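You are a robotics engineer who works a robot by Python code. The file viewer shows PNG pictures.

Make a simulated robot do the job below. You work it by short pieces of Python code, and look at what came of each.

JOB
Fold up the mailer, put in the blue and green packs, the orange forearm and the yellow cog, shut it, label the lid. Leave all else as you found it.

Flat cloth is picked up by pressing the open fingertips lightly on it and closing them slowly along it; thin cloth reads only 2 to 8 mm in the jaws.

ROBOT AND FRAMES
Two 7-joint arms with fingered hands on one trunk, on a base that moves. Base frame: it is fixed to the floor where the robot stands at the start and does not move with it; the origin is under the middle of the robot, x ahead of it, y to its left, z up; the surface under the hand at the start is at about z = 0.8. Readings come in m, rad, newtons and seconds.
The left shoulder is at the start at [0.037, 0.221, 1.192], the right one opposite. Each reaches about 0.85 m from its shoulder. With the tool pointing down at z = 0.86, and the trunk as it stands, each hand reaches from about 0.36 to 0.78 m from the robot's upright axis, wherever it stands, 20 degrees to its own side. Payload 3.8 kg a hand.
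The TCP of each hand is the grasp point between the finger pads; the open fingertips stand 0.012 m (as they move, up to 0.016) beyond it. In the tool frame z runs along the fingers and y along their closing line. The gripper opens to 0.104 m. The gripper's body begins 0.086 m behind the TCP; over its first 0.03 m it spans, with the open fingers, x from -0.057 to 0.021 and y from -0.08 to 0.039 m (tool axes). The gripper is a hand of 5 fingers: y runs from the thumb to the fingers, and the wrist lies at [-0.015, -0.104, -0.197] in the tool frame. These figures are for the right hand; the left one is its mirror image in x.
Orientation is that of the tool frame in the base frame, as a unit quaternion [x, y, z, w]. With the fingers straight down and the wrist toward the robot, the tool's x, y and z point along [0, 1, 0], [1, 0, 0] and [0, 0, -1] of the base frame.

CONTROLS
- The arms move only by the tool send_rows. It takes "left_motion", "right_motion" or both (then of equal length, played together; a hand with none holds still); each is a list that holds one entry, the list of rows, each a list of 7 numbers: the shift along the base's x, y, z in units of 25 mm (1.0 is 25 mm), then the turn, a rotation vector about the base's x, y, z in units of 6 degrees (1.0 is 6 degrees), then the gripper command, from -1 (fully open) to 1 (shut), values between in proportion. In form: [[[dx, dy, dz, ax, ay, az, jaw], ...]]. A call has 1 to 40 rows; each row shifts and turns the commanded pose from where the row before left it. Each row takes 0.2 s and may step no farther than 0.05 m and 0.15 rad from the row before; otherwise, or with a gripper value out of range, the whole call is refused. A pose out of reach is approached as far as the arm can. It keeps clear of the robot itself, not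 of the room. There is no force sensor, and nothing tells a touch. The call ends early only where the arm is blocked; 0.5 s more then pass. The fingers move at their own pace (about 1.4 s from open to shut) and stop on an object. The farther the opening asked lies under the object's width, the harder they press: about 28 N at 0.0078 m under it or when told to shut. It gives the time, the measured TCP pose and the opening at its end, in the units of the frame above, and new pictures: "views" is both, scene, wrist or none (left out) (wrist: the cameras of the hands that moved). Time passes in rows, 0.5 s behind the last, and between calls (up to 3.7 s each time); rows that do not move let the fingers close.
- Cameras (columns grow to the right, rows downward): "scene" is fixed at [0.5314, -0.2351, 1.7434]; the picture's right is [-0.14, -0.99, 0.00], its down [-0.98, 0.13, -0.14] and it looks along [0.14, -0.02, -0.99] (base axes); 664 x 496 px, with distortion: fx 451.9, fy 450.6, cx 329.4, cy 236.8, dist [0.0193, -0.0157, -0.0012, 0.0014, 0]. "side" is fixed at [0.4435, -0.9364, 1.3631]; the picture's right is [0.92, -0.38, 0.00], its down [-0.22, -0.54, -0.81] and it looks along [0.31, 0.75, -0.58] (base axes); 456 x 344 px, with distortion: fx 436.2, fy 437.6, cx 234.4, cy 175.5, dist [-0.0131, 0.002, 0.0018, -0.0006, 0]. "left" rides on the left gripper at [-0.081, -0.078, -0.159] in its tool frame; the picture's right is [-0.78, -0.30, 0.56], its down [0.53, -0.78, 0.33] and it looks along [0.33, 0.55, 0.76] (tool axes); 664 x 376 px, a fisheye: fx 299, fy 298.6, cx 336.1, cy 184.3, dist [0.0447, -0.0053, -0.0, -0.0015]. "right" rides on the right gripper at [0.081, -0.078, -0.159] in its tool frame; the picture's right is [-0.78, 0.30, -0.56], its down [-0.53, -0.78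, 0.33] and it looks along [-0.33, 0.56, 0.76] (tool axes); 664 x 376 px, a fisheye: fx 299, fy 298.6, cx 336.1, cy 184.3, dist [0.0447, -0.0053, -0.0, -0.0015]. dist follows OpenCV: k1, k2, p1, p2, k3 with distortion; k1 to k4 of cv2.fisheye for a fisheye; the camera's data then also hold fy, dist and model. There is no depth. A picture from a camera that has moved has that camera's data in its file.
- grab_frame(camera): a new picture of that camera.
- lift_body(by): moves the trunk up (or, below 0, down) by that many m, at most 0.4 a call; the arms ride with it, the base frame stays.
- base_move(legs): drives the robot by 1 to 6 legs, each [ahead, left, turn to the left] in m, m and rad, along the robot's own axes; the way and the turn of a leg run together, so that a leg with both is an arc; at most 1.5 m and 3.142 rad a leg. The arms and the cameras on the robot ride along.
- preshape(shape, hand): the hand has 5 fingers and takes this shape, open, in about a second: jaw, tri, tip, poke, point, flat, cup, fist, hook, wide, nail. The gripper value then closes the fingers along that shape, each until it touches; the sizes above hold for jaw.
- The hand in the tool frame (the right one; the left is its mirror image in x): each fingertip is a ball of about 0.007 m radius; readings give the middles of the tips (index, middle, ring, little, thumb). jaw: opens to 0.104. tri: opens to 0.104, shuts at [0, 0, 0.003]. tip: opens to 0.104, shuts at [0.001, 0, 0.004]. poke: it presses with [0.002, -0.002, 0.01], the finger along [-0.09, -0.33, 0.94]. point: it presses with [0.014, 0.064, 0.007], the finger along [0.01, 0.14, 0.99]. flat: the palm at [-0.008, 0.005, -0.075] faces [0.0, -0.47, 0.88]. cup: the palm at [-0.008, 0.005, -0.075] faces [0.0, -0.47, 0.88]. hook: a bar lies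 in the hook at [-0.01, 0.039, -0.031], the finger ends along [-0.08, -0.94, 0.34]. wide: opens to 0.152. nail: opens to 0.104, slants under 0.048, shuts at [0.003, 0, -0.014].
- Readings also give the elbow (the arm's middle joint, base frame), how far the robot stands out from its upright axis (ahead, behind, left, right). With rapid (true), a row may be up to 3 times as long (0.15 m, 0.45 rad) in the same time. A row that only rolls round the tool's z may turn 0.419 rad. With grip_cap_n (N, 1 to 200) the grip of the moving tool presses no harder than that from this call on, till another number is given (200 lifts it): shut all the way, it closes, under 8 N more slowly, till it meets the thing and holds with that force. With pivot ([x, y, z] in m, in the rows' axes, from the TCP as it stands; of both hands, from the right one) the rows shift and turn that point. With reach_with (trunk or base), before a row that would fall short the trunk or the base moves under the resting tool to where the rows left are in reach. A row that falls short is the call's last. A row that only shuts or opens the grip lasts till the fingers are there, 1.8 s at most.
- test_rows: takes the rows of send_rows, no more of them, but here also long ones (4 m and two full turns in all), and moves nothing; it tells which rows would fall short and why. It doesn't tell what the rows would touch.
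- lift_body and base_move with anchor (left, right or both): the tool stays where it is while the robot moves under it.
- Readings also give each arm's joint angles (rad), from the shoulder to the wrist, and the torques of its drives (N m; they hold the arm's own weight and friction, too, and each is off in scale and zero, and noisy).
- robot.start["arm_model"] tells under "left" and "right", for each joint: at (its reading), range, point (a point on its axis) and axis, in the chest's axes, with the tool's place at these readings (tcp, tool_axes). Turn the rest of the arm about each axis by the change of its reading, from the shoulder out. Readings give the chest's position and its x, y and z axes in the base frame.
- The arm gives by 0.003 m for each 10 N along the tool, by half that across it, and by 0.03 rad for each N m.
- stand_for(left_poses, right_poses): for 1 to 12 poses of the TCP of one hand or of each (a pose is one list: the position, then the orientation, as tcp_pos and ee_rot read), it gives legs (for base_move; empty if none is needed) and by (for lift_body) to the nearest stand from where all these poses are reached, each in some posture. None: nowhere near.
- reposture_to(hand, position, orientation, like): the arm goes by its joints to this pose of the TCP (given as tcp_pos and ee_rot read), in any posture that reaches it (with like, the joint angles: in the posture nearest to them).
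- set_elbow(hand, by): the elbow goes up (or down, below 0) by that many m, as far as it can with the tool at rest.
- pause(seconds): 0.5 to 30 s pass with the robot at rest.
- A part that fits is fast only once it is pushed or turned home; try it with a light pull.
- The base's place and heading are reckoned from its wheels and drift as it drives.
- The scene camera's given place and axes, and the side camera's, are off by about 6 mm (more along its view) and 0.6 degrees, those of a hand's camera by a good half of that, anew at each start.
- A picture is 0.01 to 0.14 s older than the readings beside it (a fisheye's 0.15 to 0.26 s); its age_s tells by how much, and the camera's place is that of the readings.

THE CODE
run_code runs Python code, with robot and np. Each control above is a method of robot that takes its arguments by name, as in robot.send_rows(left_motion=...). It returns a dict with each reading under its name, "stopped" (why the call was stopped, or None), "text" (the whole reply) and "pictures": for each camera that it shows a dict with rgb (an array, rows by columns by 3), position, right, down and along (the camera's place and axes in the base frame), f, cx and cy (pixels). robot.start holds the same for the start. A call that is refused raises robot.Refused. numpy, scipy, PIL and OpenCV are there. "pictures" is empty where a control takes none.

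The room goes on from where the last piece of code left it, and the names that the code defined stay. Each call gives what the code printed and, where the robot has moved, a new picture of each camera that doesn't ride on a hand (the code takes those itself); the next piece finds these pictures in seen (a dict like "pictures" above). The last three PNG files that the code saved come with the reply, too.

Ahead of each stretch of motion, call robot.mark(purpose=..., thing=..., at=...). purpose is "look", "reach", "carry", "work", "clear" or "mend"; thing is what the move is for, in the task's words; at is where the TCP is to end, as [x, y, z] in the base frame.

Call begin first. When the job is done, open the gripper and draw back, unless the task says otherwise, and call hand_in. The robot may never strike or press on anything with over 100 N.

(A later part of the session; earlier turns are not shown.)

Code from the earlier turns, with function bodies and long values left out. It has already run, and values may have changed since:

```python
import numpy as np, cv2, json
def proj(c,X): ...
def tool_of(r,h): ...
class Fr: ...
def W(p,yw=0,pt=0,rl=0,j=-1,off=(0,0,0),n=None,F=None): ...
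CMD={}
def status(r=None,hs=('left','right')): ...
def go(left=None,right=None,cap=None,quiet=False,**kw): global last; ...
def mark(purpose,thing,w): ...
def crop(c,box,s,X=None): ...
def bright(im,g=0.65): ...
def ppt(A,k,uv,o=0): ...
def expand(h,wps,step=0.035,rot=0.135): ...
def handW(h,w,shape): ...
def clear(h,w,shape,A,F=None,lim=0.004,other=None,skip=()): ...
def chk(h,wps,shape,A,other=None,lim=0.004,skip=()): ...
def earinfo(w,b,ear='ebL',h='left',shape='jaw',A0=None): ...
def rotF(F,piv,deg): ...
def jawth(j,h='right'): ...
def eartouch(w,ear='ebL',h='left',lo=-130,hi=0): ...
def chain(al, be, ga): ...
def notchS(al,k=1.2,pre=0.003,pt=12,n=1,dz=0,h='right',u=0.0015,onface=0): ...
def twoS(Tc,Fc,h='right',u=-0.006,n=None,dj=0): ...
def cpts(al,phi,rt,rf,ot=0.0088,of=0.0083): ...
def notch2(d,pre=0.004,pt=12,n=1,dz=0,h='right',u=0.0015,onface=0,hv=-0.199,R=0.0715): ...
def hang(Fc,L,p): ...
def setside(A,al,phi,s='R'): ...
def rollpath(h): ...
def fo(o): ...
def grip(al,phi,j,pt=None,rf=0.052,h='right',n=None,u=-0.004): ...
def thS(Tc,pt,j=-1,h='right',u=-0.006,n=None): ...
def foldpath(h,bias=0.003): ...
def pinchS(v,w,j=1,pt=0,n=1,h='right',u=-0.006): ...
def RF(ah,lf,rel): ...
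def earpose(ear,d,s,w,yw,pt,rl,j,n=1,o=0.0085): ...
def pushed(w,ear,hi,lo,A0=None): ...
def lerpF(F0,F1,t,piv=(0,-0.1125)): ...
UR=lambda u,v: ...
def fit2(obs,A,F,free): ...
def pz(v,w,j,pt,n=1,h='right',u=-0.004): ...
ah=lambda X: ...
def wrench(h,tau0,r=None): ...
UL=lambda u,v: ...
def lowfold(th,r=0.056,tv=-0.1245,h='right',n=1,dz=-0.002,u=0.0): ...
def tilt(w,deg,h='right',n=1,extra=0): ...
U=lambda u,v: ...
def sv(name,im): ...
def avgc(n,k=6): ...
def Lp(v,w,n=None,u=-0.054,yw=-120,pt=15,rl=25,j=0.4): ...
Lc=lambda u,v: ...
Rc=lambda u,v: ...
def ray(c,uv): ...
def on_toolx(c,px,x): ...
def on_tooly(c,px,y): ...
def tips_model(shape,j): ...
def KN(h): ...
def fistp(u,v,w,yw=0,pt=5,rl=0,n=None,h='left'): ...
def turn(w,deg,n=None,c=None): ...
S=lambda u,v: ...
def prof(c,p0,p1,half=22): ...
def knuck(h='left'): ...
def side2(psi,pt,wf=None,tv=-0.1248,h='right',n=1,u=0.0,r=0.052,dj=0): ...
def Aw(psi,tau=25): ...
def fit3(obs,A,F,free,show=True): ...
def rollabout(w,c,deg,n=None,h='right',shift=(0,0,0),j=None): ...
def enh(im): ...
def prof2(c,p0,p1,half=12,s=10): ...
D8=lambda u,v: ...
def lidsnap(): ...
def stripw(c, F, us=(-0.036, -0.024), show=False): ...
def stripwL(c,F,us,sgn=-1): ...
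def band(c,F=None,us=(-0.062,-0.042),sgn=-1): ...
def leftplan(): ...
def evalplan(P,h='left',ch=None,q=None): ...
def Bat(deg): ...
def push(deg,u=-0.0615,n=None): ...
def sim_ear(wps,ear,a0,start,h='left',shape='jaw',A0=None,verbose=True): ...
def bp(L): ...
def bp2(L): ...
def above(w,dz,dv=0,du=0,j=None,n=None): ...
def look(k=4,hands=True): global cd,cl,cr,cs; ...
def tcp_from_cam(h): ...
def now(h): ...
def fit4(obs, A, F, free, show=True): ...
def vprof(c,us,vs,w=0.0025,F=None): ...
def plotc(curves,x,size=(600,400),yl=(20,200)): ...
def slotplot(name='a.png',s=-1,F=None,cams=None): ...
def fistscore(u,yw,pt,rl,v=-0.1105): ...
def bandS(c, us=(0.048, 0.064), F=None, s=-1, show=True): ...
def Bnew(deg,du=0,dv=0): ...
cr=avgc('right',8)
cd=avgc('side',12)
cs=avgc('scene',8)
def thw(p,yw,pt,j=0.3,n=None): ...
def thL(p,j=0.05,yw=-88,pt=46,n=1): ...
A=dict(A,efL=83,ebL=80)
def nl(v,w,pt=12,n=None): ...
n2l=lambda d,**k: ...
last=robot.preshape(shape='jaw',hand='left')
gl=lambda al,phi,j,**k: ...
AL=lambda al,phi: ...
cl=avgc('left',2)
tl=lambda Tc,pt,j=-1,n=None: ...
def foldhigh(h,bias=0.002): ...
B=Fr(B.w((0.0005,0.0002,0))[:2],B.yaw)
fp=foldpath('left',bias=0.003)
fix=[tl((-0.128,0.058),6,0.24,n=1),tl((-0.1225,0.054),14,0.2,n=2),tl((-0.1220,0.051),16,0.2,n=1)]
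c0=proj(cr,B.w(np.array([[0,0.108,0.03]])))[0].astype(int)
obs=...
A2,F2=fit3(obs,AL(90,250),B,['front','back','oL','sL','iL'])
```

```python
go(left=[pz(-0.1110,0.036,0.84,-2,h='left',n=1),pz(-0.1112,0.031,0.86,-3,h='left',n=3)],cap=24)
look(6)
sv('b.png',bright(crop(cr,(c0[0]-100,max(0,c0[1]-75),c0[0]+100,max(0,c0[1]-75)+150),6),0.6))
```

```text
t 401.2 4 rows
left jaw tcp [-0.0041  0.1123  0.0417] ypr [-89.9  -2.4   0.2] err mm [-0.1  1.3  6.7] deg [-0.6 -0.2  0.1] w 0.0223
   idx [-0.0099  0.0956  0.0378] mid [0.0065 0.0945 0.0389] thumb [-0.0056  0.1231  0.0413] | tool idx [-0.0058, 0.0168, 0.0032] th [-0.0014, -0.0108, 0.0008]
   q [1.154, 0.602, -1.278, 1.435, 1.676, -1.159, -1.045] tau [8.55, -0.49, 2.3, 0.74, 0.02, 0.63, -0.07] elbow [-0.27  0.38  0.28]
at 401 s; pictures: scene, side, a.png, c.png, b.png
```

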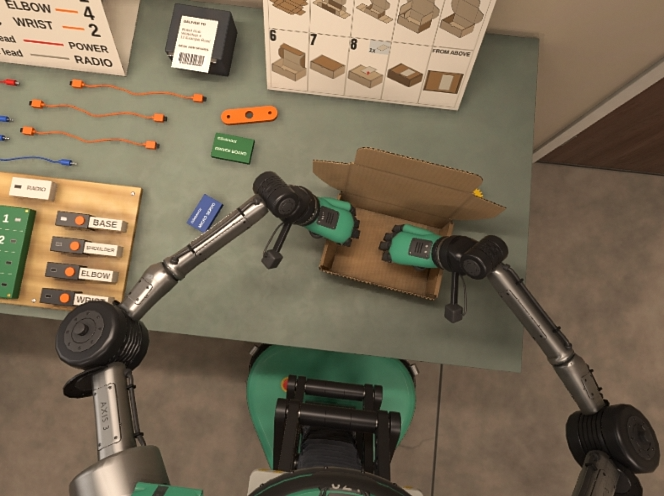

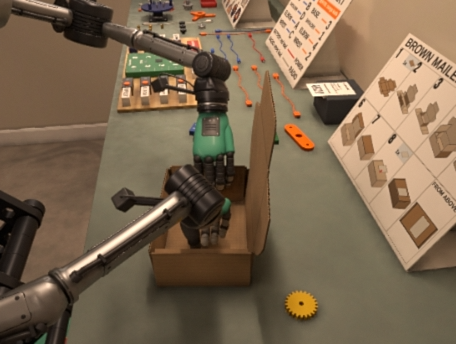

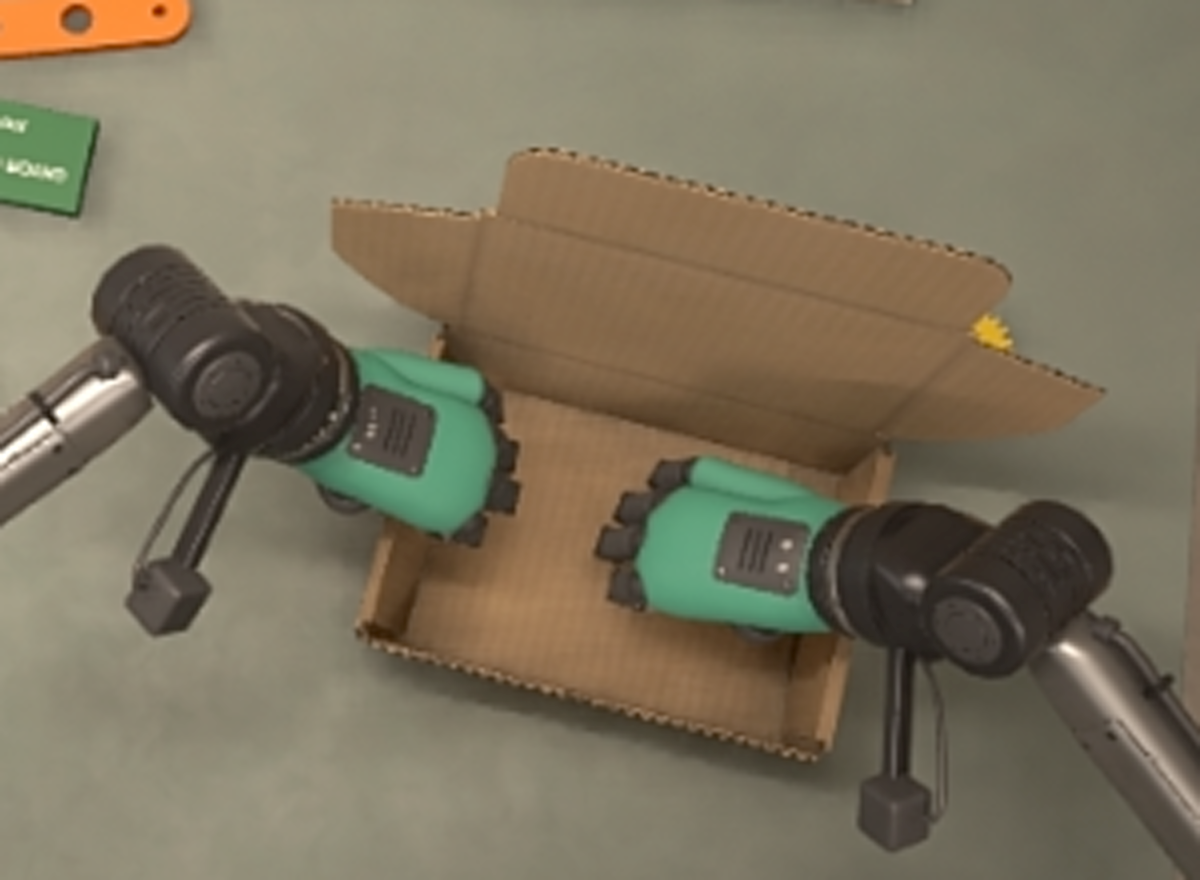

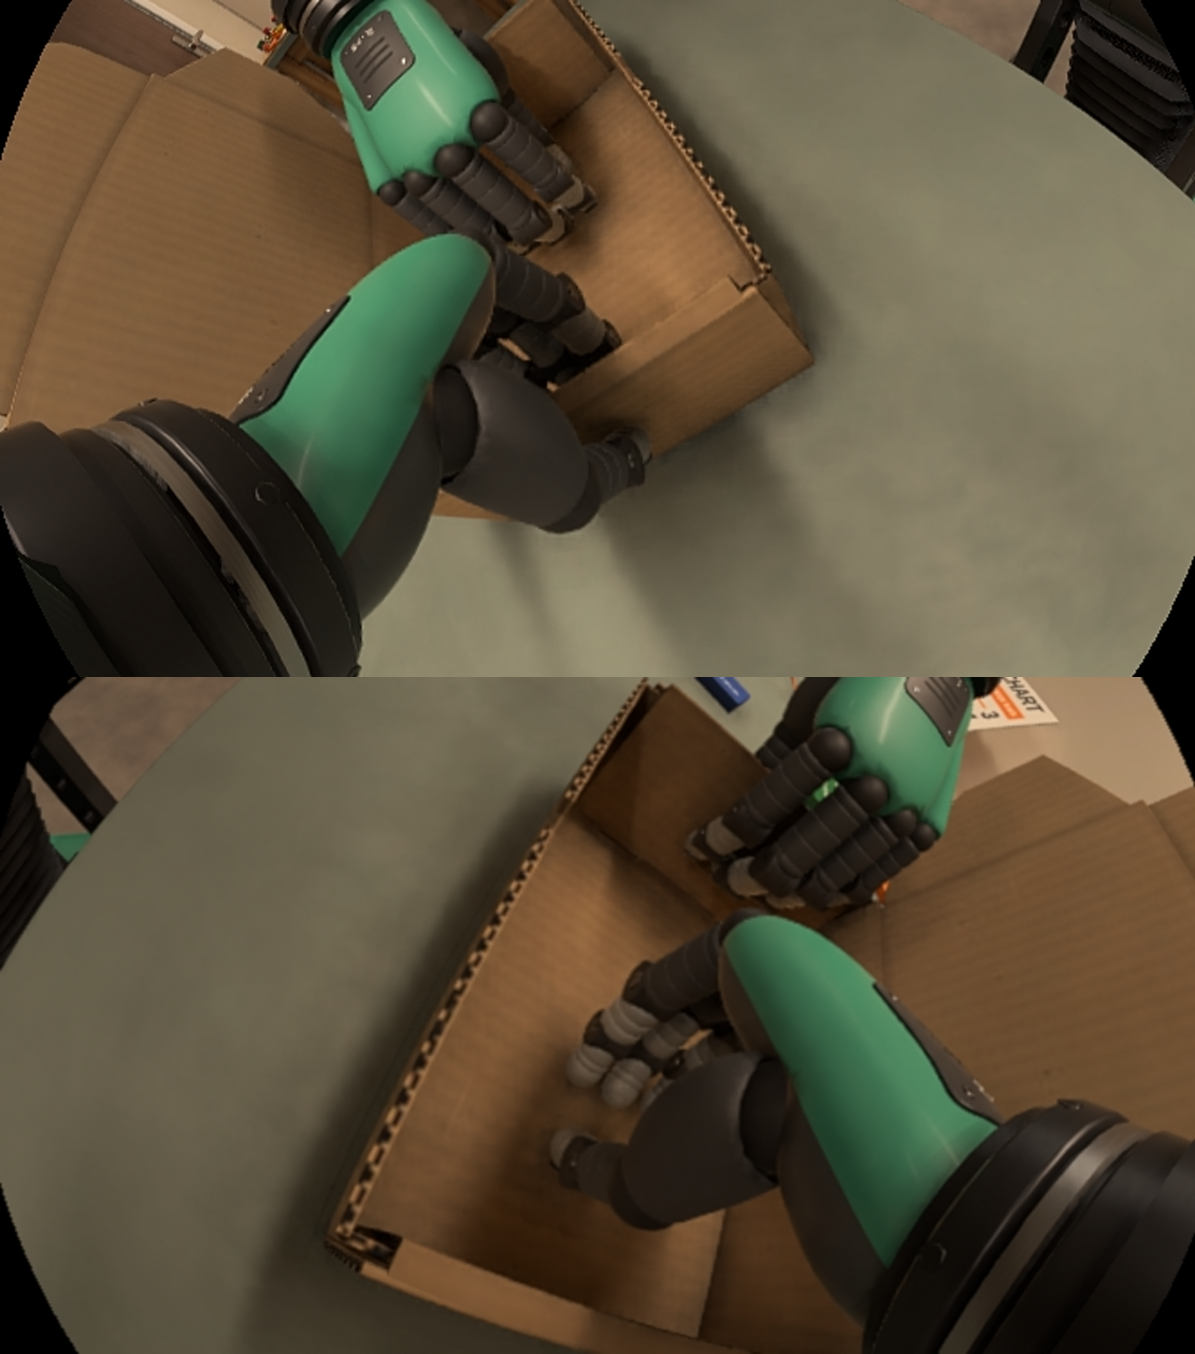

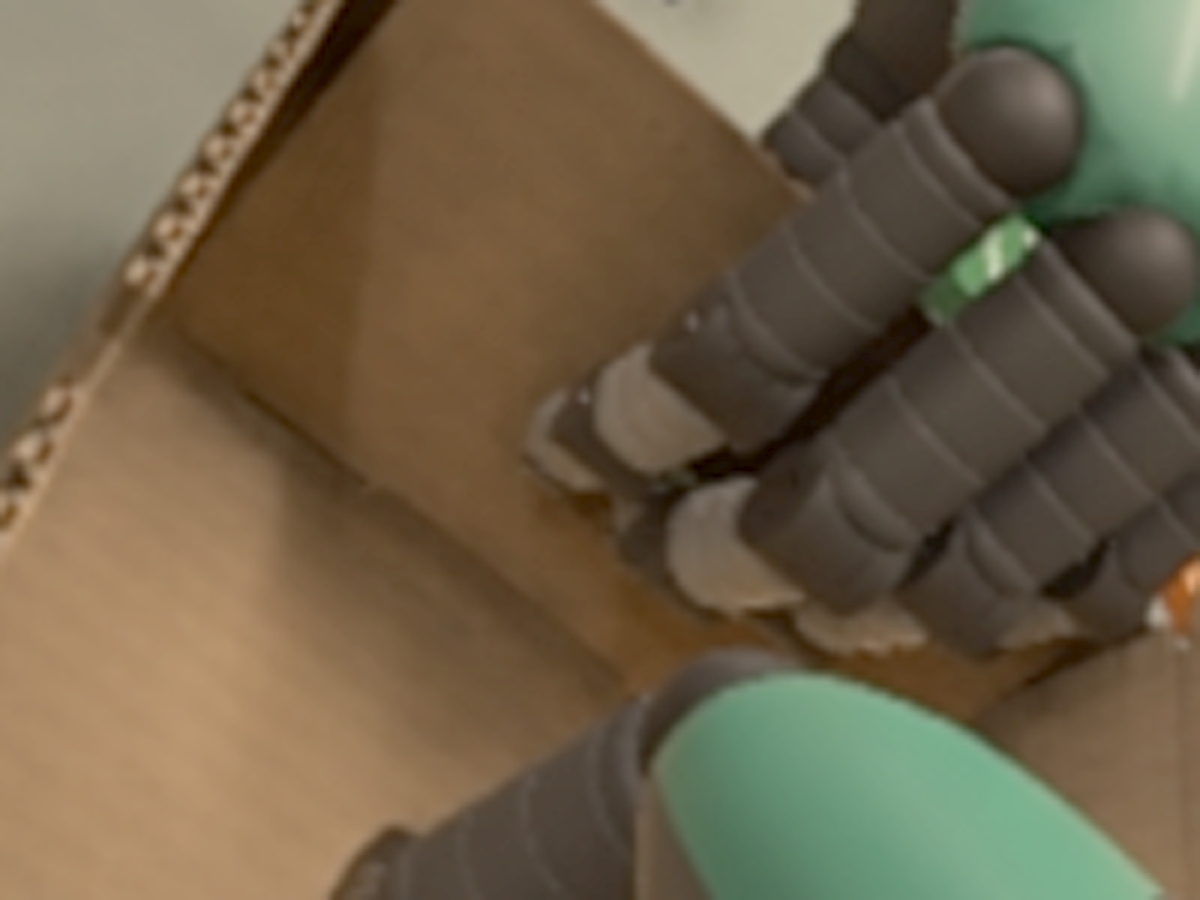

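```python
A=dict(A,oR=90,sR=90,iR=90,efL=90,ebL=90,front=82.8,back=84.2); Aj=dict(A,oL=91,sL=35,iL=124); Af=dict(A,oL=91,sL=89,iL=90)
for wL in (0.040,0.050,0.058):
    othL=(pz(-0.1115,wL,0.8,-2,h='left'),'jaw')
    for u,yw,pt,rl in [(-0.054,0,4,-4),(-0.057,0,4,-4),(-0.057,10,4,-4),(-0.057,-8,4,-4),(-0.060,0,4,-4)]:
        print(wL,u,yw,clear('right',fistp(u,0.1095,0.0825,yw,pt,rl,h='right'),'fist',Af,other=othL,lim=0.004),clear('right',fistp(u-0.004,0.1095,0.105,yw,pt,rl,h='right'),'fist',Aj,other=othL,lim=0.004))
evalplan({'f':[W((-0.03,-0.04,0.12),66),fistp(-0.06,0.035,0.135,30,3,0,h='right'),fistp(-0.057,0.1095,0.085,0,4,-4,h='right')]},'right')
```

```text
0.04 -0.054 0 ['efL:midP 1', 'oL:midP 2', 'sL:midP 0', 'iL:midP 0', 'OTHER palm/palm 3'] ['OTHER palm/palm 7']
0.04 -0.057 0 ['front:midM 4', 'efL:midP 1', 'oL:midP 2', 'sL:midP 0', 'iL:midP 0', 'OTHER palm/palm 6'] ['OTHER palm/palm 10']
0.04 -0.057 10 ['front:midM 4', 'efL:midP 2', 'oL:midP 2', 'sL:midP 0', 'iL:midP 0', 'OTHER palm/palm 7'] ['OTHER palm/palm 10']
0.04 -0.057 -8 ['front:midM 4', 'efL:midP 1', 'oL:midP 1', 'sL:midP 0', 'iL:midP 1', 'OTHER palm/palm 6'] ['OTHER palm/palm 10']
0.04 -0.06 0 ['front:midM 4', 'efL:midP 1', 'oL:midP 2', 'sL:midP 0', 'iL:midP 0', 'OTHER palm/palm 9'] ['OTHER palm/palm 13']
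0.05 -0.054 0 ['efL:midP 1', 'oL:midP 2', 'sL:midP 0', 'iL:midP 0', 'OTHER palm/palm 6'] ['OTHER palm/palm 6']
0.05 -0.057 0 ['front:midM 4', 'efL:midP 1', 'oL:midP 2', 'sL:midP 0', 'iL:midP 0', 'OTHER palm/palm 9'] ['OTHER palm/palm 9']
0.05 -0.057 10 ['front:midM 4', 'efL:midP 2', 'oL:midP 2', 'sL:midP 0', 'iL:midP 0', 'OTHER palm/palm 6'] ['OTHER palm/palm 9']
0.05 -0.057 -8 ['front:midM 4', 'efL:midP 1', 'oL:midP 1', 'sL:midP 0', 'iL:midP 1', 'OTHER palm/palm 8'] ['OTHER palm/palm 8']
0.05 -0.06 0 ['front:midM 4', 'efL:midP 1', 'oL:midP 2', 'sL:midP 0', 'iL:midP 0', 'OTHER palm/palm 12'] ['OTHER palm/palm 12']
0.058 -0.054 0 ['efL:midP 1', 'oL:midP 2', 'sL:midP 0', 'iL:midP 0', 'OTHER palm/palm 7'] ['OTHER palm/palm 6']
0.058 -0.057 0 ['front:midM 4', 'efL:midP 1', 'oL:midP 2', 'sL:midP 0', 'iL:midP 0', 'OTHER palm/palm 10'] ['OTHER palm/palm 9']
0.058 -0.057 10 ['front:midM 4', 'efL:midP 2', 'oL:midP 2', 'sL:midP 0', 'iL:midP 0', 'OTHER palm/palm 7'] ['OTHER palm/palm 10']
0.058 -0.057 -8 ['front:midM 4', 'efL:midP 1', 'oL:midP 1', 'sL:midP 0', 'iL:midP 1', 'OTHER palm/palm 12'] ['OTHER palm/palm 9']
0.058 -0.06 0 ['front:midM 4', 'efL:midP 1', 'oL:midP 2', 'sL:midP 0', 'iL:midP 0', 'OTHER palm/palm 13'] ['OTHER palm/palm 12']
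f 0/0.46j3 0/0.25j3 0/0.20j5 wr 0.431 q [ 0.6  0.1 -1.2  1.8 -0.2 -1.8  1.2]
at 401 s; pictures: none, as the robot has not moved
```

```python
import inspect
print(CMD)
status()
look(1)
```

```text
{'left': {'p': array([ 0.6605, -0.2561,  0.834 ]), 'R': array([[ 0.9274, -0.3737,  0.0196],
       [-0.3742, -0.9261,  0.0485],
       [ 0.    , -0.0523, -0.9986]]), 'j': 0.86}, 'right': {'p': array([ 0.5979, -0.3939,  0.806 ]), 'R': array([[-0.9137,  0.4063,  0.    ],
       [ 0.4063,  0.9137,  0.    ],
       [ 0.    ,  0.    , -1.    ]]), 'j': 0.7}}
left jaw tcp [-0.0041  0.1123  0.0417] ypr [-89.9  -2.4   0.2] err mm [-0.1  1.3  6.7] deg [-0.6 -0.2  0.1] w 0.0223
   idx [-0.0099  0.0956  0.0378] mid [0.0065 0.0945 0.0389] thumb [-0.0056  0.1231  0.0413] | tool idx [-0.0058, 0.0168, 0.0032] th [-0.0014, -0.0108, 0.0008]
   q [1.154, 0.602, -1.278, 1.435, 1.676, -1.159, -1.045] tau [8.55, -0.49, 2.3, 0.74, 0.02, 0.63, -0.07] elbow [-0.27  0.38  0.28]
right jaw tcp [-0.0115 -0.0379  0.0162] ypr [88.1 -0.1 -0. ] err mm [-1.   2.3  9.2] deg [-0.1 -0.   0.1] w 0.0178
   idx [-0.0168 -0.0222  0.0125] mid [ 0.0004 -0.0229  0.0123] thumb [-0.0117 -0.0535  0.0131] | tool idx [0.0058, 0.0155, 0.0037] th [-0.0003, -0.0156, 0.0031]
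   q [0.794, 0.738, -0.967, 1.676, 1.401, -1.079, -0.771] tau [4.52, 3.88, 0.26, 0.5, -0.33, -0.2, -0.15] elbow [-0.23 -0.38  0.23]
at 401 s; pictures: a.png, b.png, c.png
```

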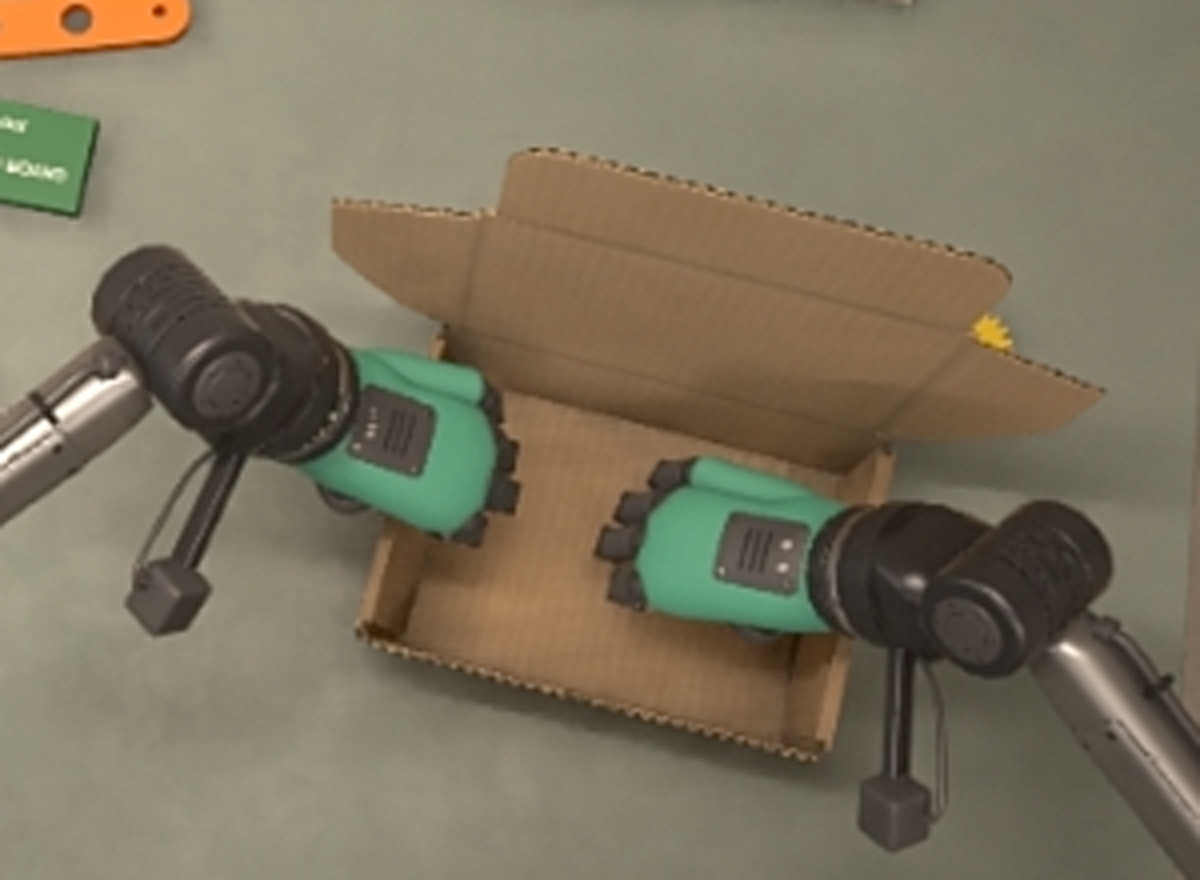

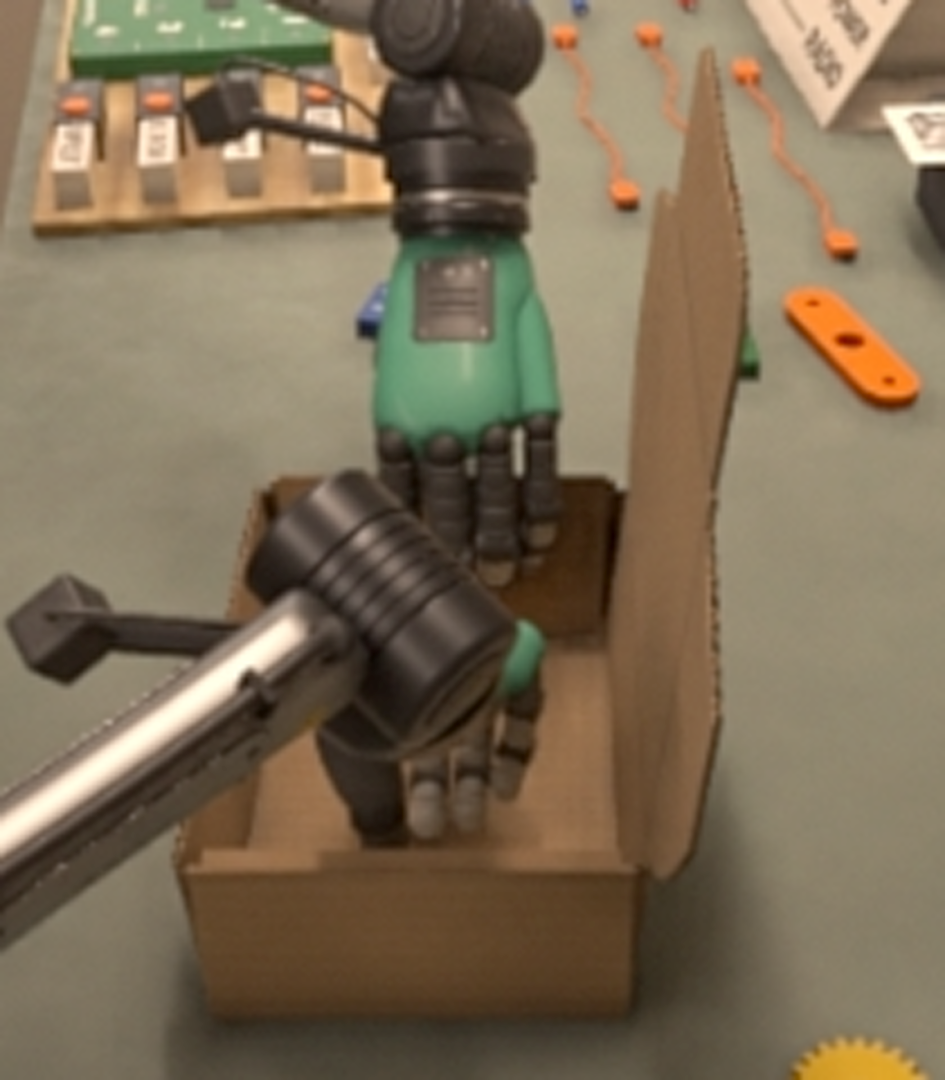

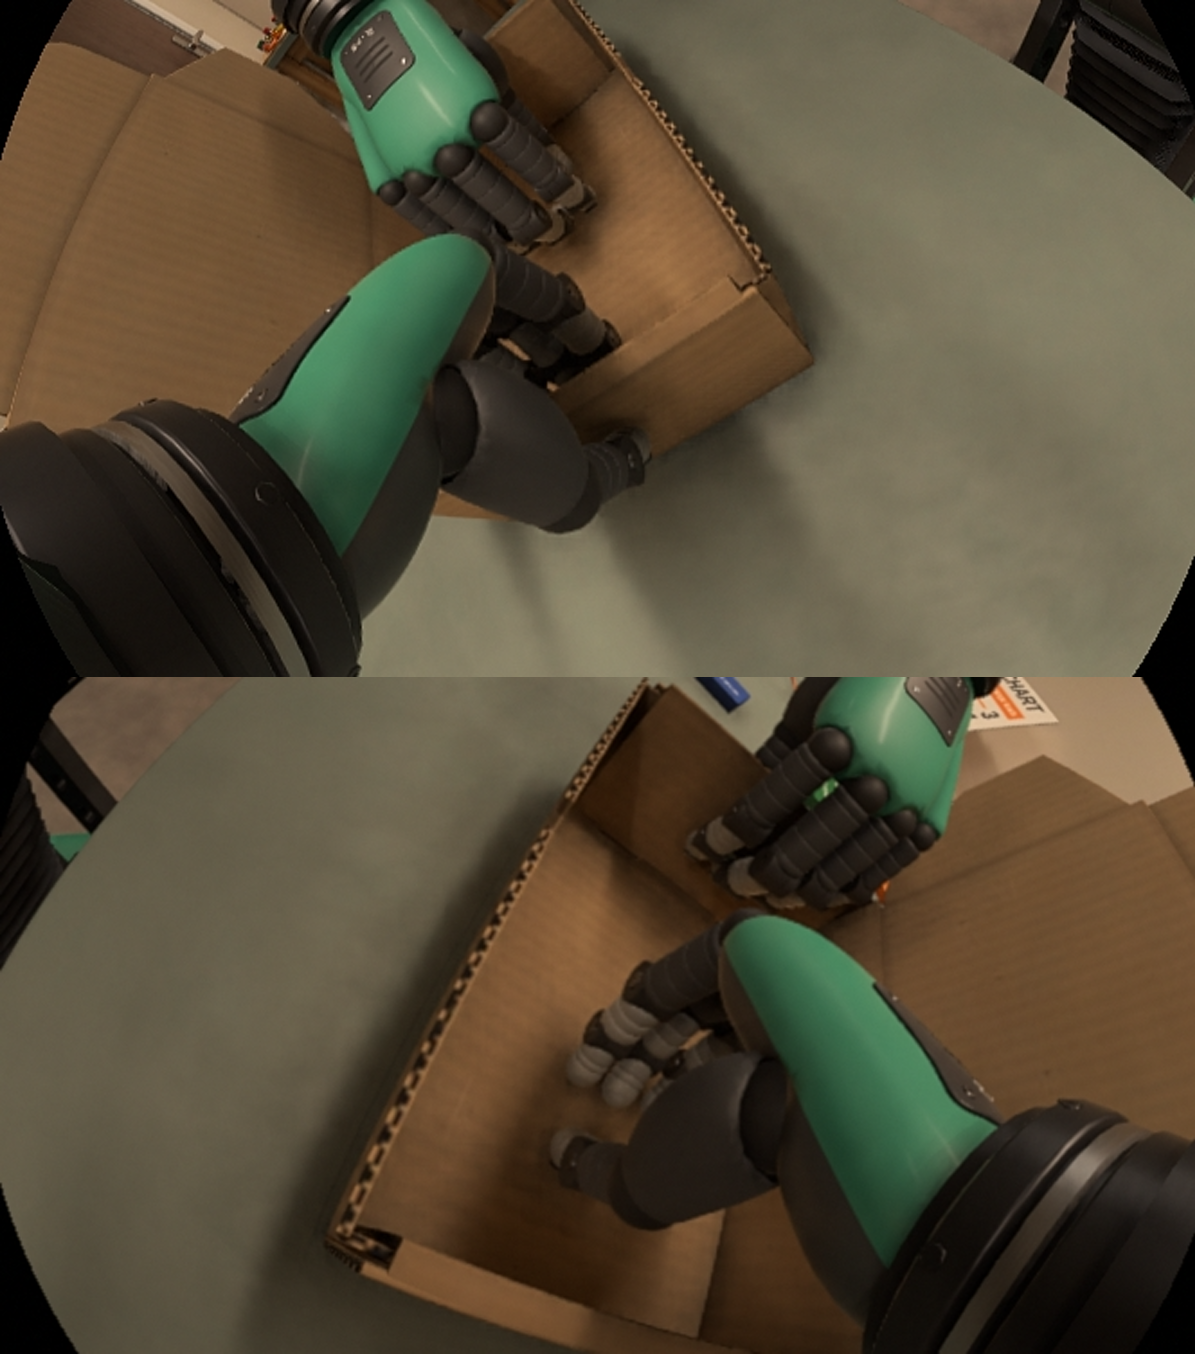

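```python
import linecache,re
ks=sorted([k for k in linecache.cache if re.match(r'code\d+$',k)],key=lambda s:int(s[4:]))
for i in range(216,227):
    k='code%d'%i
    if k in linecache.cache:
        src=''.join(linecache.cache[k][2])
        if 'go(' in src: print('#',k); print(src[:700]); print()
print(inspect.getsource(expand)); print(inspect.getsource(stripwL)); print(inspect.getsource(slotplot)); print(KN('right'),A)
```

```text
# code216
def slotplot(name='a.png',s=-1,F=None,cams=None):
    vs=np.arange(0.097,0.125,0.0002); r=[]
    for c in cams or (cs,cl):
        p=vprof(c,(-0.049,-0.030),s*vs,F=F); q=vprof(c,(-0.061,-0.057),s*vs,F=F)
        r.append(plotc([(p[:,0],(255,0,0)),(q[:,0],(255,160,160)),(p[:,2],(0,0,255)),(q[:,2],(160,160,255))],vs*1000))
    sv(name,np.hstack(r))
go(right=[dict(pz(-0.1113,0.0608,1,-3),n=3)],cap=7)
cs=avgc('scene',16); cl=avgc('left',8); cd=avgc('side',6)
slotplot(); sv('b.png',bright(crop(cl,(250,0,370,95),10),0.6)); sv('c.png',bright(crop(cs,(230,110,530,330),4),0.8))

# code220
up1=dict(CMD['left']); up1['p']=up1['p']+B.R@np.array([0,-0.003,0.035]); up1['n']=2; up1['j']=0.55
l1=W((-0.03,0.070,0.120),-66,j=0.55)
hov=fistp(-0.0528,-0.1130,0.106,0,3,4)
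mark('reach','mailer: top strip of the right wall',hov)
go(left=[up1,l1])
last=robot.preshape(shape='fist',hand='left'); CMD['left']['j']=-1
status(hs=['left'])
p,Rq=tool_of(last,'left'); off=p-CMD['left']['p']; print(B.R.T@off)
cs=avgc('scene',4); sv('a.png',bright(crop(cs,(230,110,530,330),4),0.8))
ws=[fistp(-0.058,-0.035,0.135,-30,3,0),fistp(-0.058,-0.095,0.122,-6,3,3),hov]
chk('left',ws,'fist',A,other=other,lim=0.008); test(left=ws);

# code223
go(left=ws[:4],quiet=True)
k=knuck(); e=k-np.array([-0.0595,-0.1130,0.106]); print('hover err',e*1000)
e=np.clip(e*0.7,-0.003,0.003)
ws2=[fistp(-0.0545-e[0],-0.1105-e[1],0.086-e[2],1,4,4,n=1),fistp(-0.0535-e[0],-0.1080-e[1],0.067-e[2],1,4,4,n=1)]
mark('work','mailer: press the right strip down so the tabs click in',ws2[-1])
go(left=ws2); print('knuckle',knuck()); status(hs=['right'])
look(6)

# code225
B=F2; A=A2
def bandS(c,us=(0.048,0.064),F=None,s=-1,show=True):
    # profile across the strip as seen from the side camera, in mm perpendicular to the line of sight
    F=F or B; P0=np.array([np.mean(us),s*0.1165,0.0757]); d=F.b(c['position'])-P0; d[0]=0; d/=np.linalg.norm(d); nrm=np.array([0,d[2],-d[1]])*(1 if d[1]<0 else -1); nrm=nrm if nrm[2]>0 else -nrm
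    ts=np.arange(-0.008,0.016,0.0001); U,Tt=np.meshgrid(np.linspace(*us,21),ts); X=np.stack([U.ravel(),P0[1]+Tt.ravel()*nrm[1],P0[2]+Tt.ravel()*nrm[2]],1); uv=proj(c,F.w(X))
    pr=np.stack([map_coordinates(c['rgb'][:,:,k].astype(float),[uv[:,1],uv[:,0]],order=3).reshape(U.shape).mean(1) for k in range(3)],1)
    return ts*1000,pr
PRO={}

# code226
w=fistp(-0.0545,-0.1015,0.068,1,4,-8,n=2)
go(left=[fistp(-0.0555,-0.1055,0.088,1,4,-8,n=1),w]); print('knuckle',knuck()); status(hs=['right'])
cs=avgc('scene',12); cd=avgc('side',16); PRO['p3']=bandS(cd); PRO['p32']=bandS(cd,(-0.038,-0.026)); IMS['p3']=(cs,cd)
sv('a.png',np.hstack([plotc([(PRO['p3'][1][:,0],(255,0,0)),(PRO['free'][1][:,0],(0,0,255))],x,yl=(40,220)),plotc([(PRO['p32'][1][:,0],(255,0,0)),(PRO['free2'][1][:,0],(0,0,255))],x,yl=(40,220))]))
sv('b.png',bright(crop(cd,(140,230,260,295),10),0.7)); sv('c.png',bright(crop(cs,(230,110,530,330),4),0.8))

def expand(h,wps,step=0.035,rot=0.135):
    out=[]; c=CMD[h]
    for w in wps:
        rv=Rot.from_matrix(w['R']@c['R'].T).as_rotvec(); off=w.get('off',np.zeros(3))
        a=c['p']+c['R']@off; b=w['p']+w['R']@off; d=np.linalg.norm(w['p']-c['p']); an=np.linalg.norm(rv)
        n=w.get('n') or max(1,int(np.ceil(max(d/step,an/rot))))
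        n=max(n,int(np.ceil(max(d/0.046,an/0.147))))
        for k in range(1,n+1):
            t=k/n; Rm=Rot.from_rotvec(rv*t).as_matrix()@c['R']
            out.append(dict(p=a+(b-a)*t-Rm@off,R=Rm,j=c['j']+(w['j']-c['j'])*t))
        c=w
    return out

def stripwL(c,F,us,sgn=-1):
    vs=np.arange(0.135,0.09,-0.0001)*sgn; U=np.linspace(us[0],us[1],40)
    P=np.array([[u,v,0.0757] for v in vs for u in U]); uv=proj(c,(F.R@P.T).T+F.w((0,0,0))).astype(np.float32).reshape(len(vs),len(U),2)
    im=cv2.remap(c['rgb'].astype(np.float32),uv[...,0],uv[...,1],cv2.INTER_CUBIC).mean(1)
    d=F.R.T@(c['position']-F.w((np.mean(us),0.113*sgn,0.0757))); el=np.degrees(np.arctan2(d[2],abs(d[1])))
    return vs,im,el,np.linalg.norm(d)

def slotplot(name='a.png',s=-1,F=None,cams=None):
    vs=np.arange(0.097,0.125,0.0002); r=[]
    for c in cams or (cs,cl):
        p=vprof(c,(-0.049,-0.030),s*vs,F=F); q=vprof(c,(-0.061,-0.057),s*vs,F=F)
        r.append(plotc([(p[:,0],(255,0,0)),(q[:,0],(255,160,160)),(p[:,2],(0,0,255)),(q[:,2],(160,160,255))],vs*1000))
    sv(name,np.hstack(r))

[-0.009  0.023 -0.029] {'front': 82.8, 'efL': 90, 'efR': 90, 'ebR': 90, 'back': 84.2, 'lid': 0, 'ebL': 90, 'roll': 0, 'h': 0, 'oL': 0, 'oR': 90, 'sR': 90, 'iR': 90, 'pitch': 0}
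at 401 s; pictures: none, as the robot has not moved
```

```python
A=dict(A,oL=90,sL=90,iL=90)
oth=(dict(CMD['left'],p=tool_of(last,'left')[0]),'jaw')
r_=dict(CMD['right'])
Rw=[dict(above(r_,0.035,j=0.55),n=2),W((-0.03,-0.04,0.12),66,j=0.55)]
chk('right',Rw,'jaw',A,other=oth,lim=0.004)
for w in [fistp(-0.06,0.035,0.135,30,3,0,h='right'),fistp(-0.060,0.095,0.122,6,3,-3,h='right'),fistp(-0.061,0.111,0.106,0,4,-4,h='right'),fistp(-0.057,0.1105,0.086,0,4,-4,h='right')]:
    print(clear('right',w,'fist',A,other=oth,lim=0.008))
nm,X,r=handW('right',fistp(-0.057,0.1105,0.086,0,4,-4,h='right'),'fist'); Xb=B.b(X); i=np.argsort(Xb[:,2]-r)[:12]
for k in i: print(nm[k],Xb[k].round(4),round(r[k],4),round(Xb[k,2]-r[k],4))
```

```text
[]
['OTHER palm/palm 19']
['OTHER palm/palm 10']
['front:midM 7', 'efL:midP 5', 'oL:midP 5', 'sL:midP 4', 'iL:midP 4', 'OTHER palm/palm 5']
thP [-0.0808  0.1373  0.0756] 0.009 0.0666
thT [-0.0808  0.1373  0.0756] 0.009 0.0666
thT [-0.0732  0.1382  0.0754] 0.0087 0.0667
thT [-0.0656  0.1391  0.0752] 0.0083 0.0668
thT [-0.058   0.14    0.0749] 0.008 0.0669
thP [-0.0843  0.1363  0.0832] 0.0095 0.0737
midM [-0.0613  0.1103  0.0896] 0.009 0.0806
midP [-0.0613  0.1103  0.0896] 0.009 0.0806
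thP [-0.0879  0.1353  0.0908] 0.01 0.0808
idxM [-0.065   0.1271  0.0913] 0.009 0.0823
idxP [-0.065   0.1271  0.0913] 0.009 0.0823
midM [-0.0712  0.1107  0.091 ] 0.0087 0.0823
at 401 s; pictures: none, as the robot has not moved
```

```python
hov=fistp(-0.060,0.111,0.104,0,4,-4,h='right')
mark('reach','mailer: top strip of the left wall',hov)
go([pz(-0.1112,0.0355,0.95,-3,h='left',n=3)],Rw,cap=10)
last=robot.preshape(shape='fist',hand='right'); CMD['right']['j']=-1
ws=[fistp(-0.06,0.035,0.135,30,3,0,h='right'),fistp(-0.060,0.095,0.122,6,3,-3,h='right'),hov]
go(right=ws); print('knuckle',knuck('right')); status(hs=['left'])
look(6)
```

```text
t 403.3 5 rows
left jaw tcp [-0.0032  0.1099  0.0428] ypr [-89.9  -2.7   0.1] err mm [ 0.8 -1.1  3.3] deg [-0.3 -0.1  0.1] w 0.0204
   idx [-0.0086  0.0926  0.0393] mid [0.0082 0.0929 0.0386] thumb [-0.0035  0.1215  0.0419] | tool idx [-0.0054, 0.0174, 0.0027] th [-0.0003, -0.0116, 0.0014]
   q [1.157, 0.602, -1.281, 1.445, 1.669, -1.162, -1.033] tau [12.1, 1.61, 4.67, 0.99, 0.07, 0.12, 0.05] elbow [-0.26  0.39  0.28]
right jaw tcp [-0.0303 -0.0391  0.1187] ypr [65.9  0.2  0.1] err mm [-0.3  0.9 -1.3] deg [ 0.2 -0.  -0.1] w 0.0221
   idx [-0.0281 -0.0187  0.1139] mid [-0.0129 -0.0271  0.115 ] thumb [-0.0394 -0.0568  0.1161] | tool idx [0.0063, 0.0195, 0.0049] th [0.0011, -0.0199, 0.0025]
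   q [0.85, 0.894, -0.894, 2.063, 1.185, -1.129, -0.068] tau [10.29, 4.7, 6.59, 2.49, 0.1, 0.79, -0.08] elbow [-0.23 -0.41  0.26]
t 407.5 10 rows
right fist tcp [-0.082   0.1188  0.0699] ypr [ 0.1  4.2 -3.6] err mm [-1.1  0.9 -3. ] deg [ 0.4 -0.2  0.2] w 0.0002
   idx [-0.0914  0.1276  0.1263] mid [-0.0924  0.1133  0.1269] thumb [-0.0661  0.1398  0.0894] | tool idx [0.0053, -0.0051, -0.0574] th [0.0197, 0.0175, -0.0195]
   q [0.773, 0.103, -1.244, 1.845, -0.04, -1.864, 1.293] tau [10.47, -7.02, 4.17, 3.75, -0.88, 0.18, -0.03] elbow [-0.22 -0.2   0.17]
knuckle [-0.0612  0.1118  0.101 ]
left jaw tcp [-0.0042  0.1111  0.0423] ypr [-89.8  -2.7  -0. ] err mm [-0.2  0.2  2.8] deg [-0.3  0.   0.2] w 0.0203
   idx [-0.0101  0.0937  0.0391] mid [0.0062 0.095  0.0397] thumb [-0.0061  0.123   0.0419] | tool idx [-0.0059, 0.0176, 0.0024] th [-0.0018, -0.0118, 0.001]
   q [1.155, 0.6, -1.281, 1.443, 1.667, -1.161, -1.033] tau [11.94, 1.15, 4.6, 1.36, 0.35, 0.22, 0.09] elbow [-0.26  0.38  0.28]
at 408 s; pictures: scene, side, a.png, b.png, c.png
```

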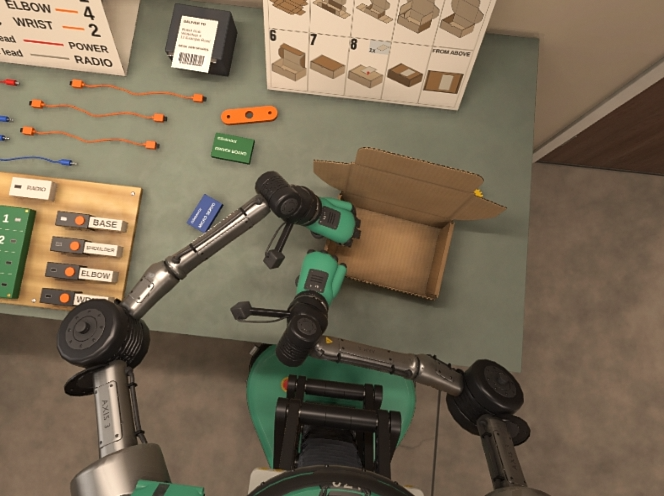

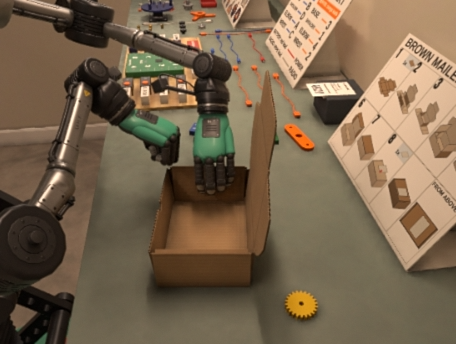

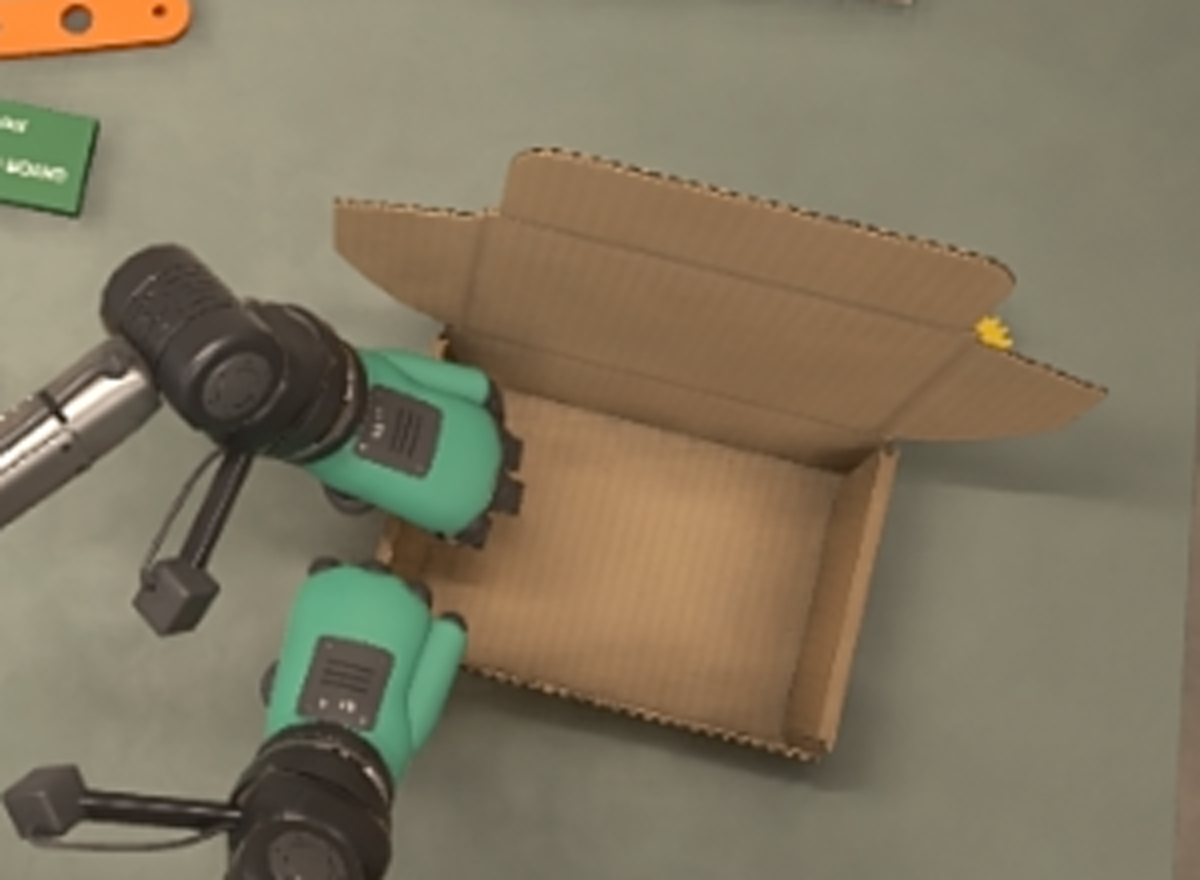

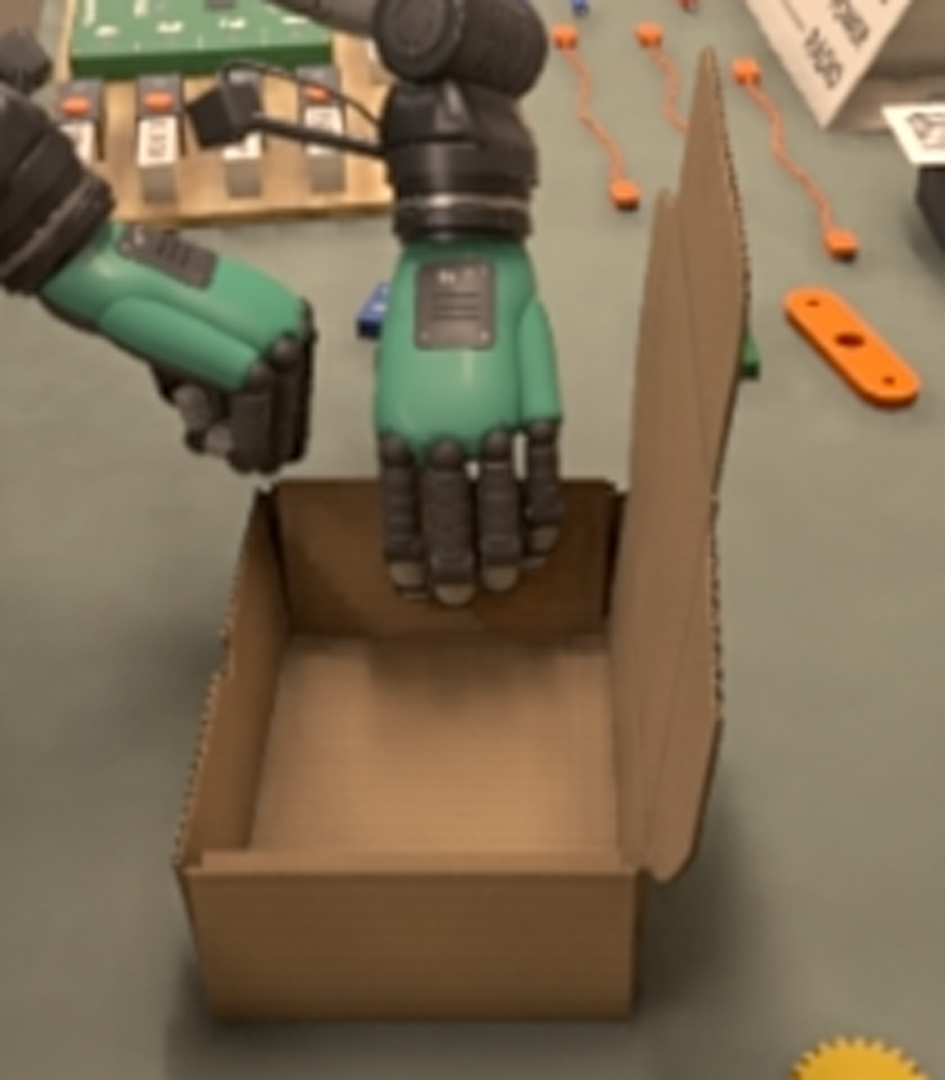

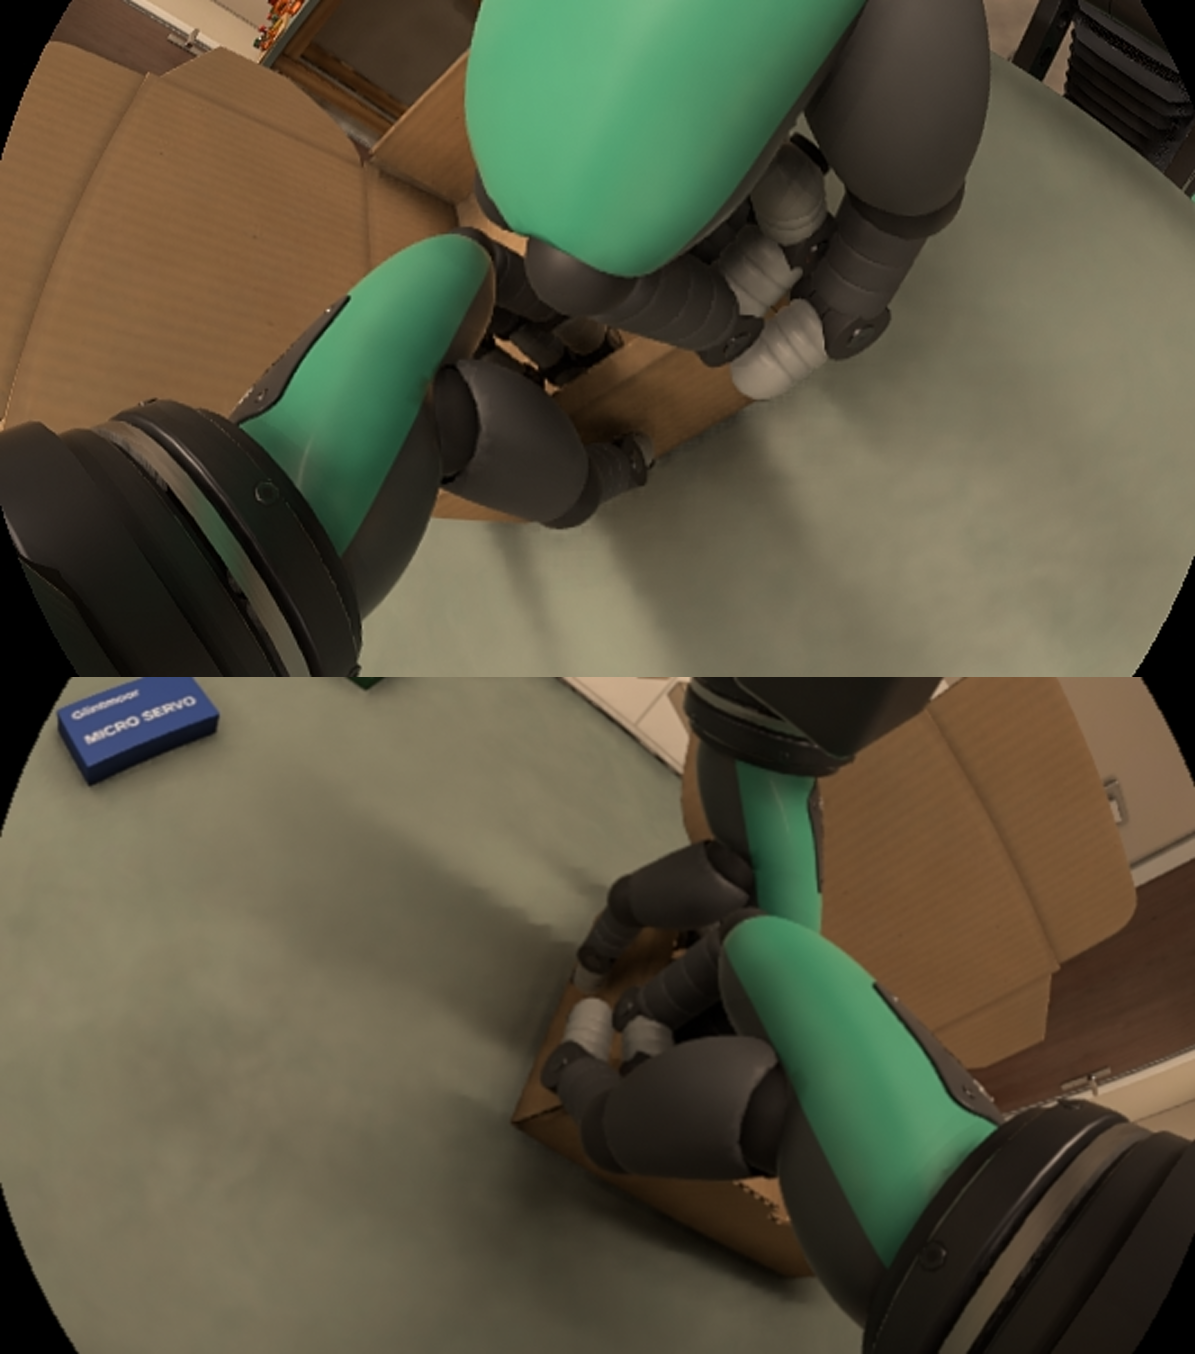

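```python
cd0=avgc('side',12)
w1=fistp(-0.0545,0.1098,0.095,0,4,-4,h='right',n=1); w2=fistp(-0.0540,0.1090,0.0845,0,4,-4,h='right',n=2)
mark('work','mailer: press the left strip down so the tabs click in',w2)
go(right=[w1,w2]); print('knuckle',knuck('right')); status(hs=['left'])
cd=avgc('side',12); cs=avgc('scene',6); cl=avgc('left',4); cr=avgc('right',4)
sv('a.png',np.hstack([bright(crop(cd0,(155,140,260,220),7),0.55),bright(crop(cd,(155,140,260,220),7),0.55)]))
sv('c.png',np.vstack([crop(cl,(0,0,664,376),1.8),crop(cr,(0,0,664,376),1.8)]))
```

```text
t 408.7 3 rows
right fist tcp [-0.0758  0.1175  0.0559] ypr [ 0.   4.8 -3.5] err mm [-0.9  1.7  2.5] deg [ 0.5 -0.8  0.1] w 0.0002
   idx [-0.0857  0.1263  0.1122] mid [-0.0868  0.112   0.1128] thumb [-0.06    0.1385  0.0755] | tool idx [0.0053, -0.0051, -0.0574] th [0.0197, 0.0175, -0.0195]
   q [0.759, 0.117, -1.251, 1.819, -0.058, -1.815, 1.302] tau [5.75, -2.8, 1.21, 1.8, 0.7, -0.01, -0.04] elbow [-0.22 -0.21  0.17]
knuckle [-0.0553  0.1104  0.0872]
left jaw tcp [-0.0047  0.1113  0.0422] ypr [-89.8  -2.7   0.1] err mm [-0.7  0.3  2.7] deg [-0.3 -0.1  0.2] w 0.0188
   idx [-0.0105  0.0954  0.038 ] mid [0.0057 0.0951 0.0396] thumb [-0.0043  0.1224  0.0407] | tool idx [-0.0058, 0.016, 0.0034] th [0.0005, -0.011, 0.002]
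   q [1.155, 0.6, -1.281, 1.442, 1.667, -1.159, -1.033] tau [12.38, 1.11, 4.82, 1.99, 0.43, 0.11, 0.14] elbow [-0.26  0.38  0.28]
at 409 s; pictures: scene, side, a.png, c.png
```

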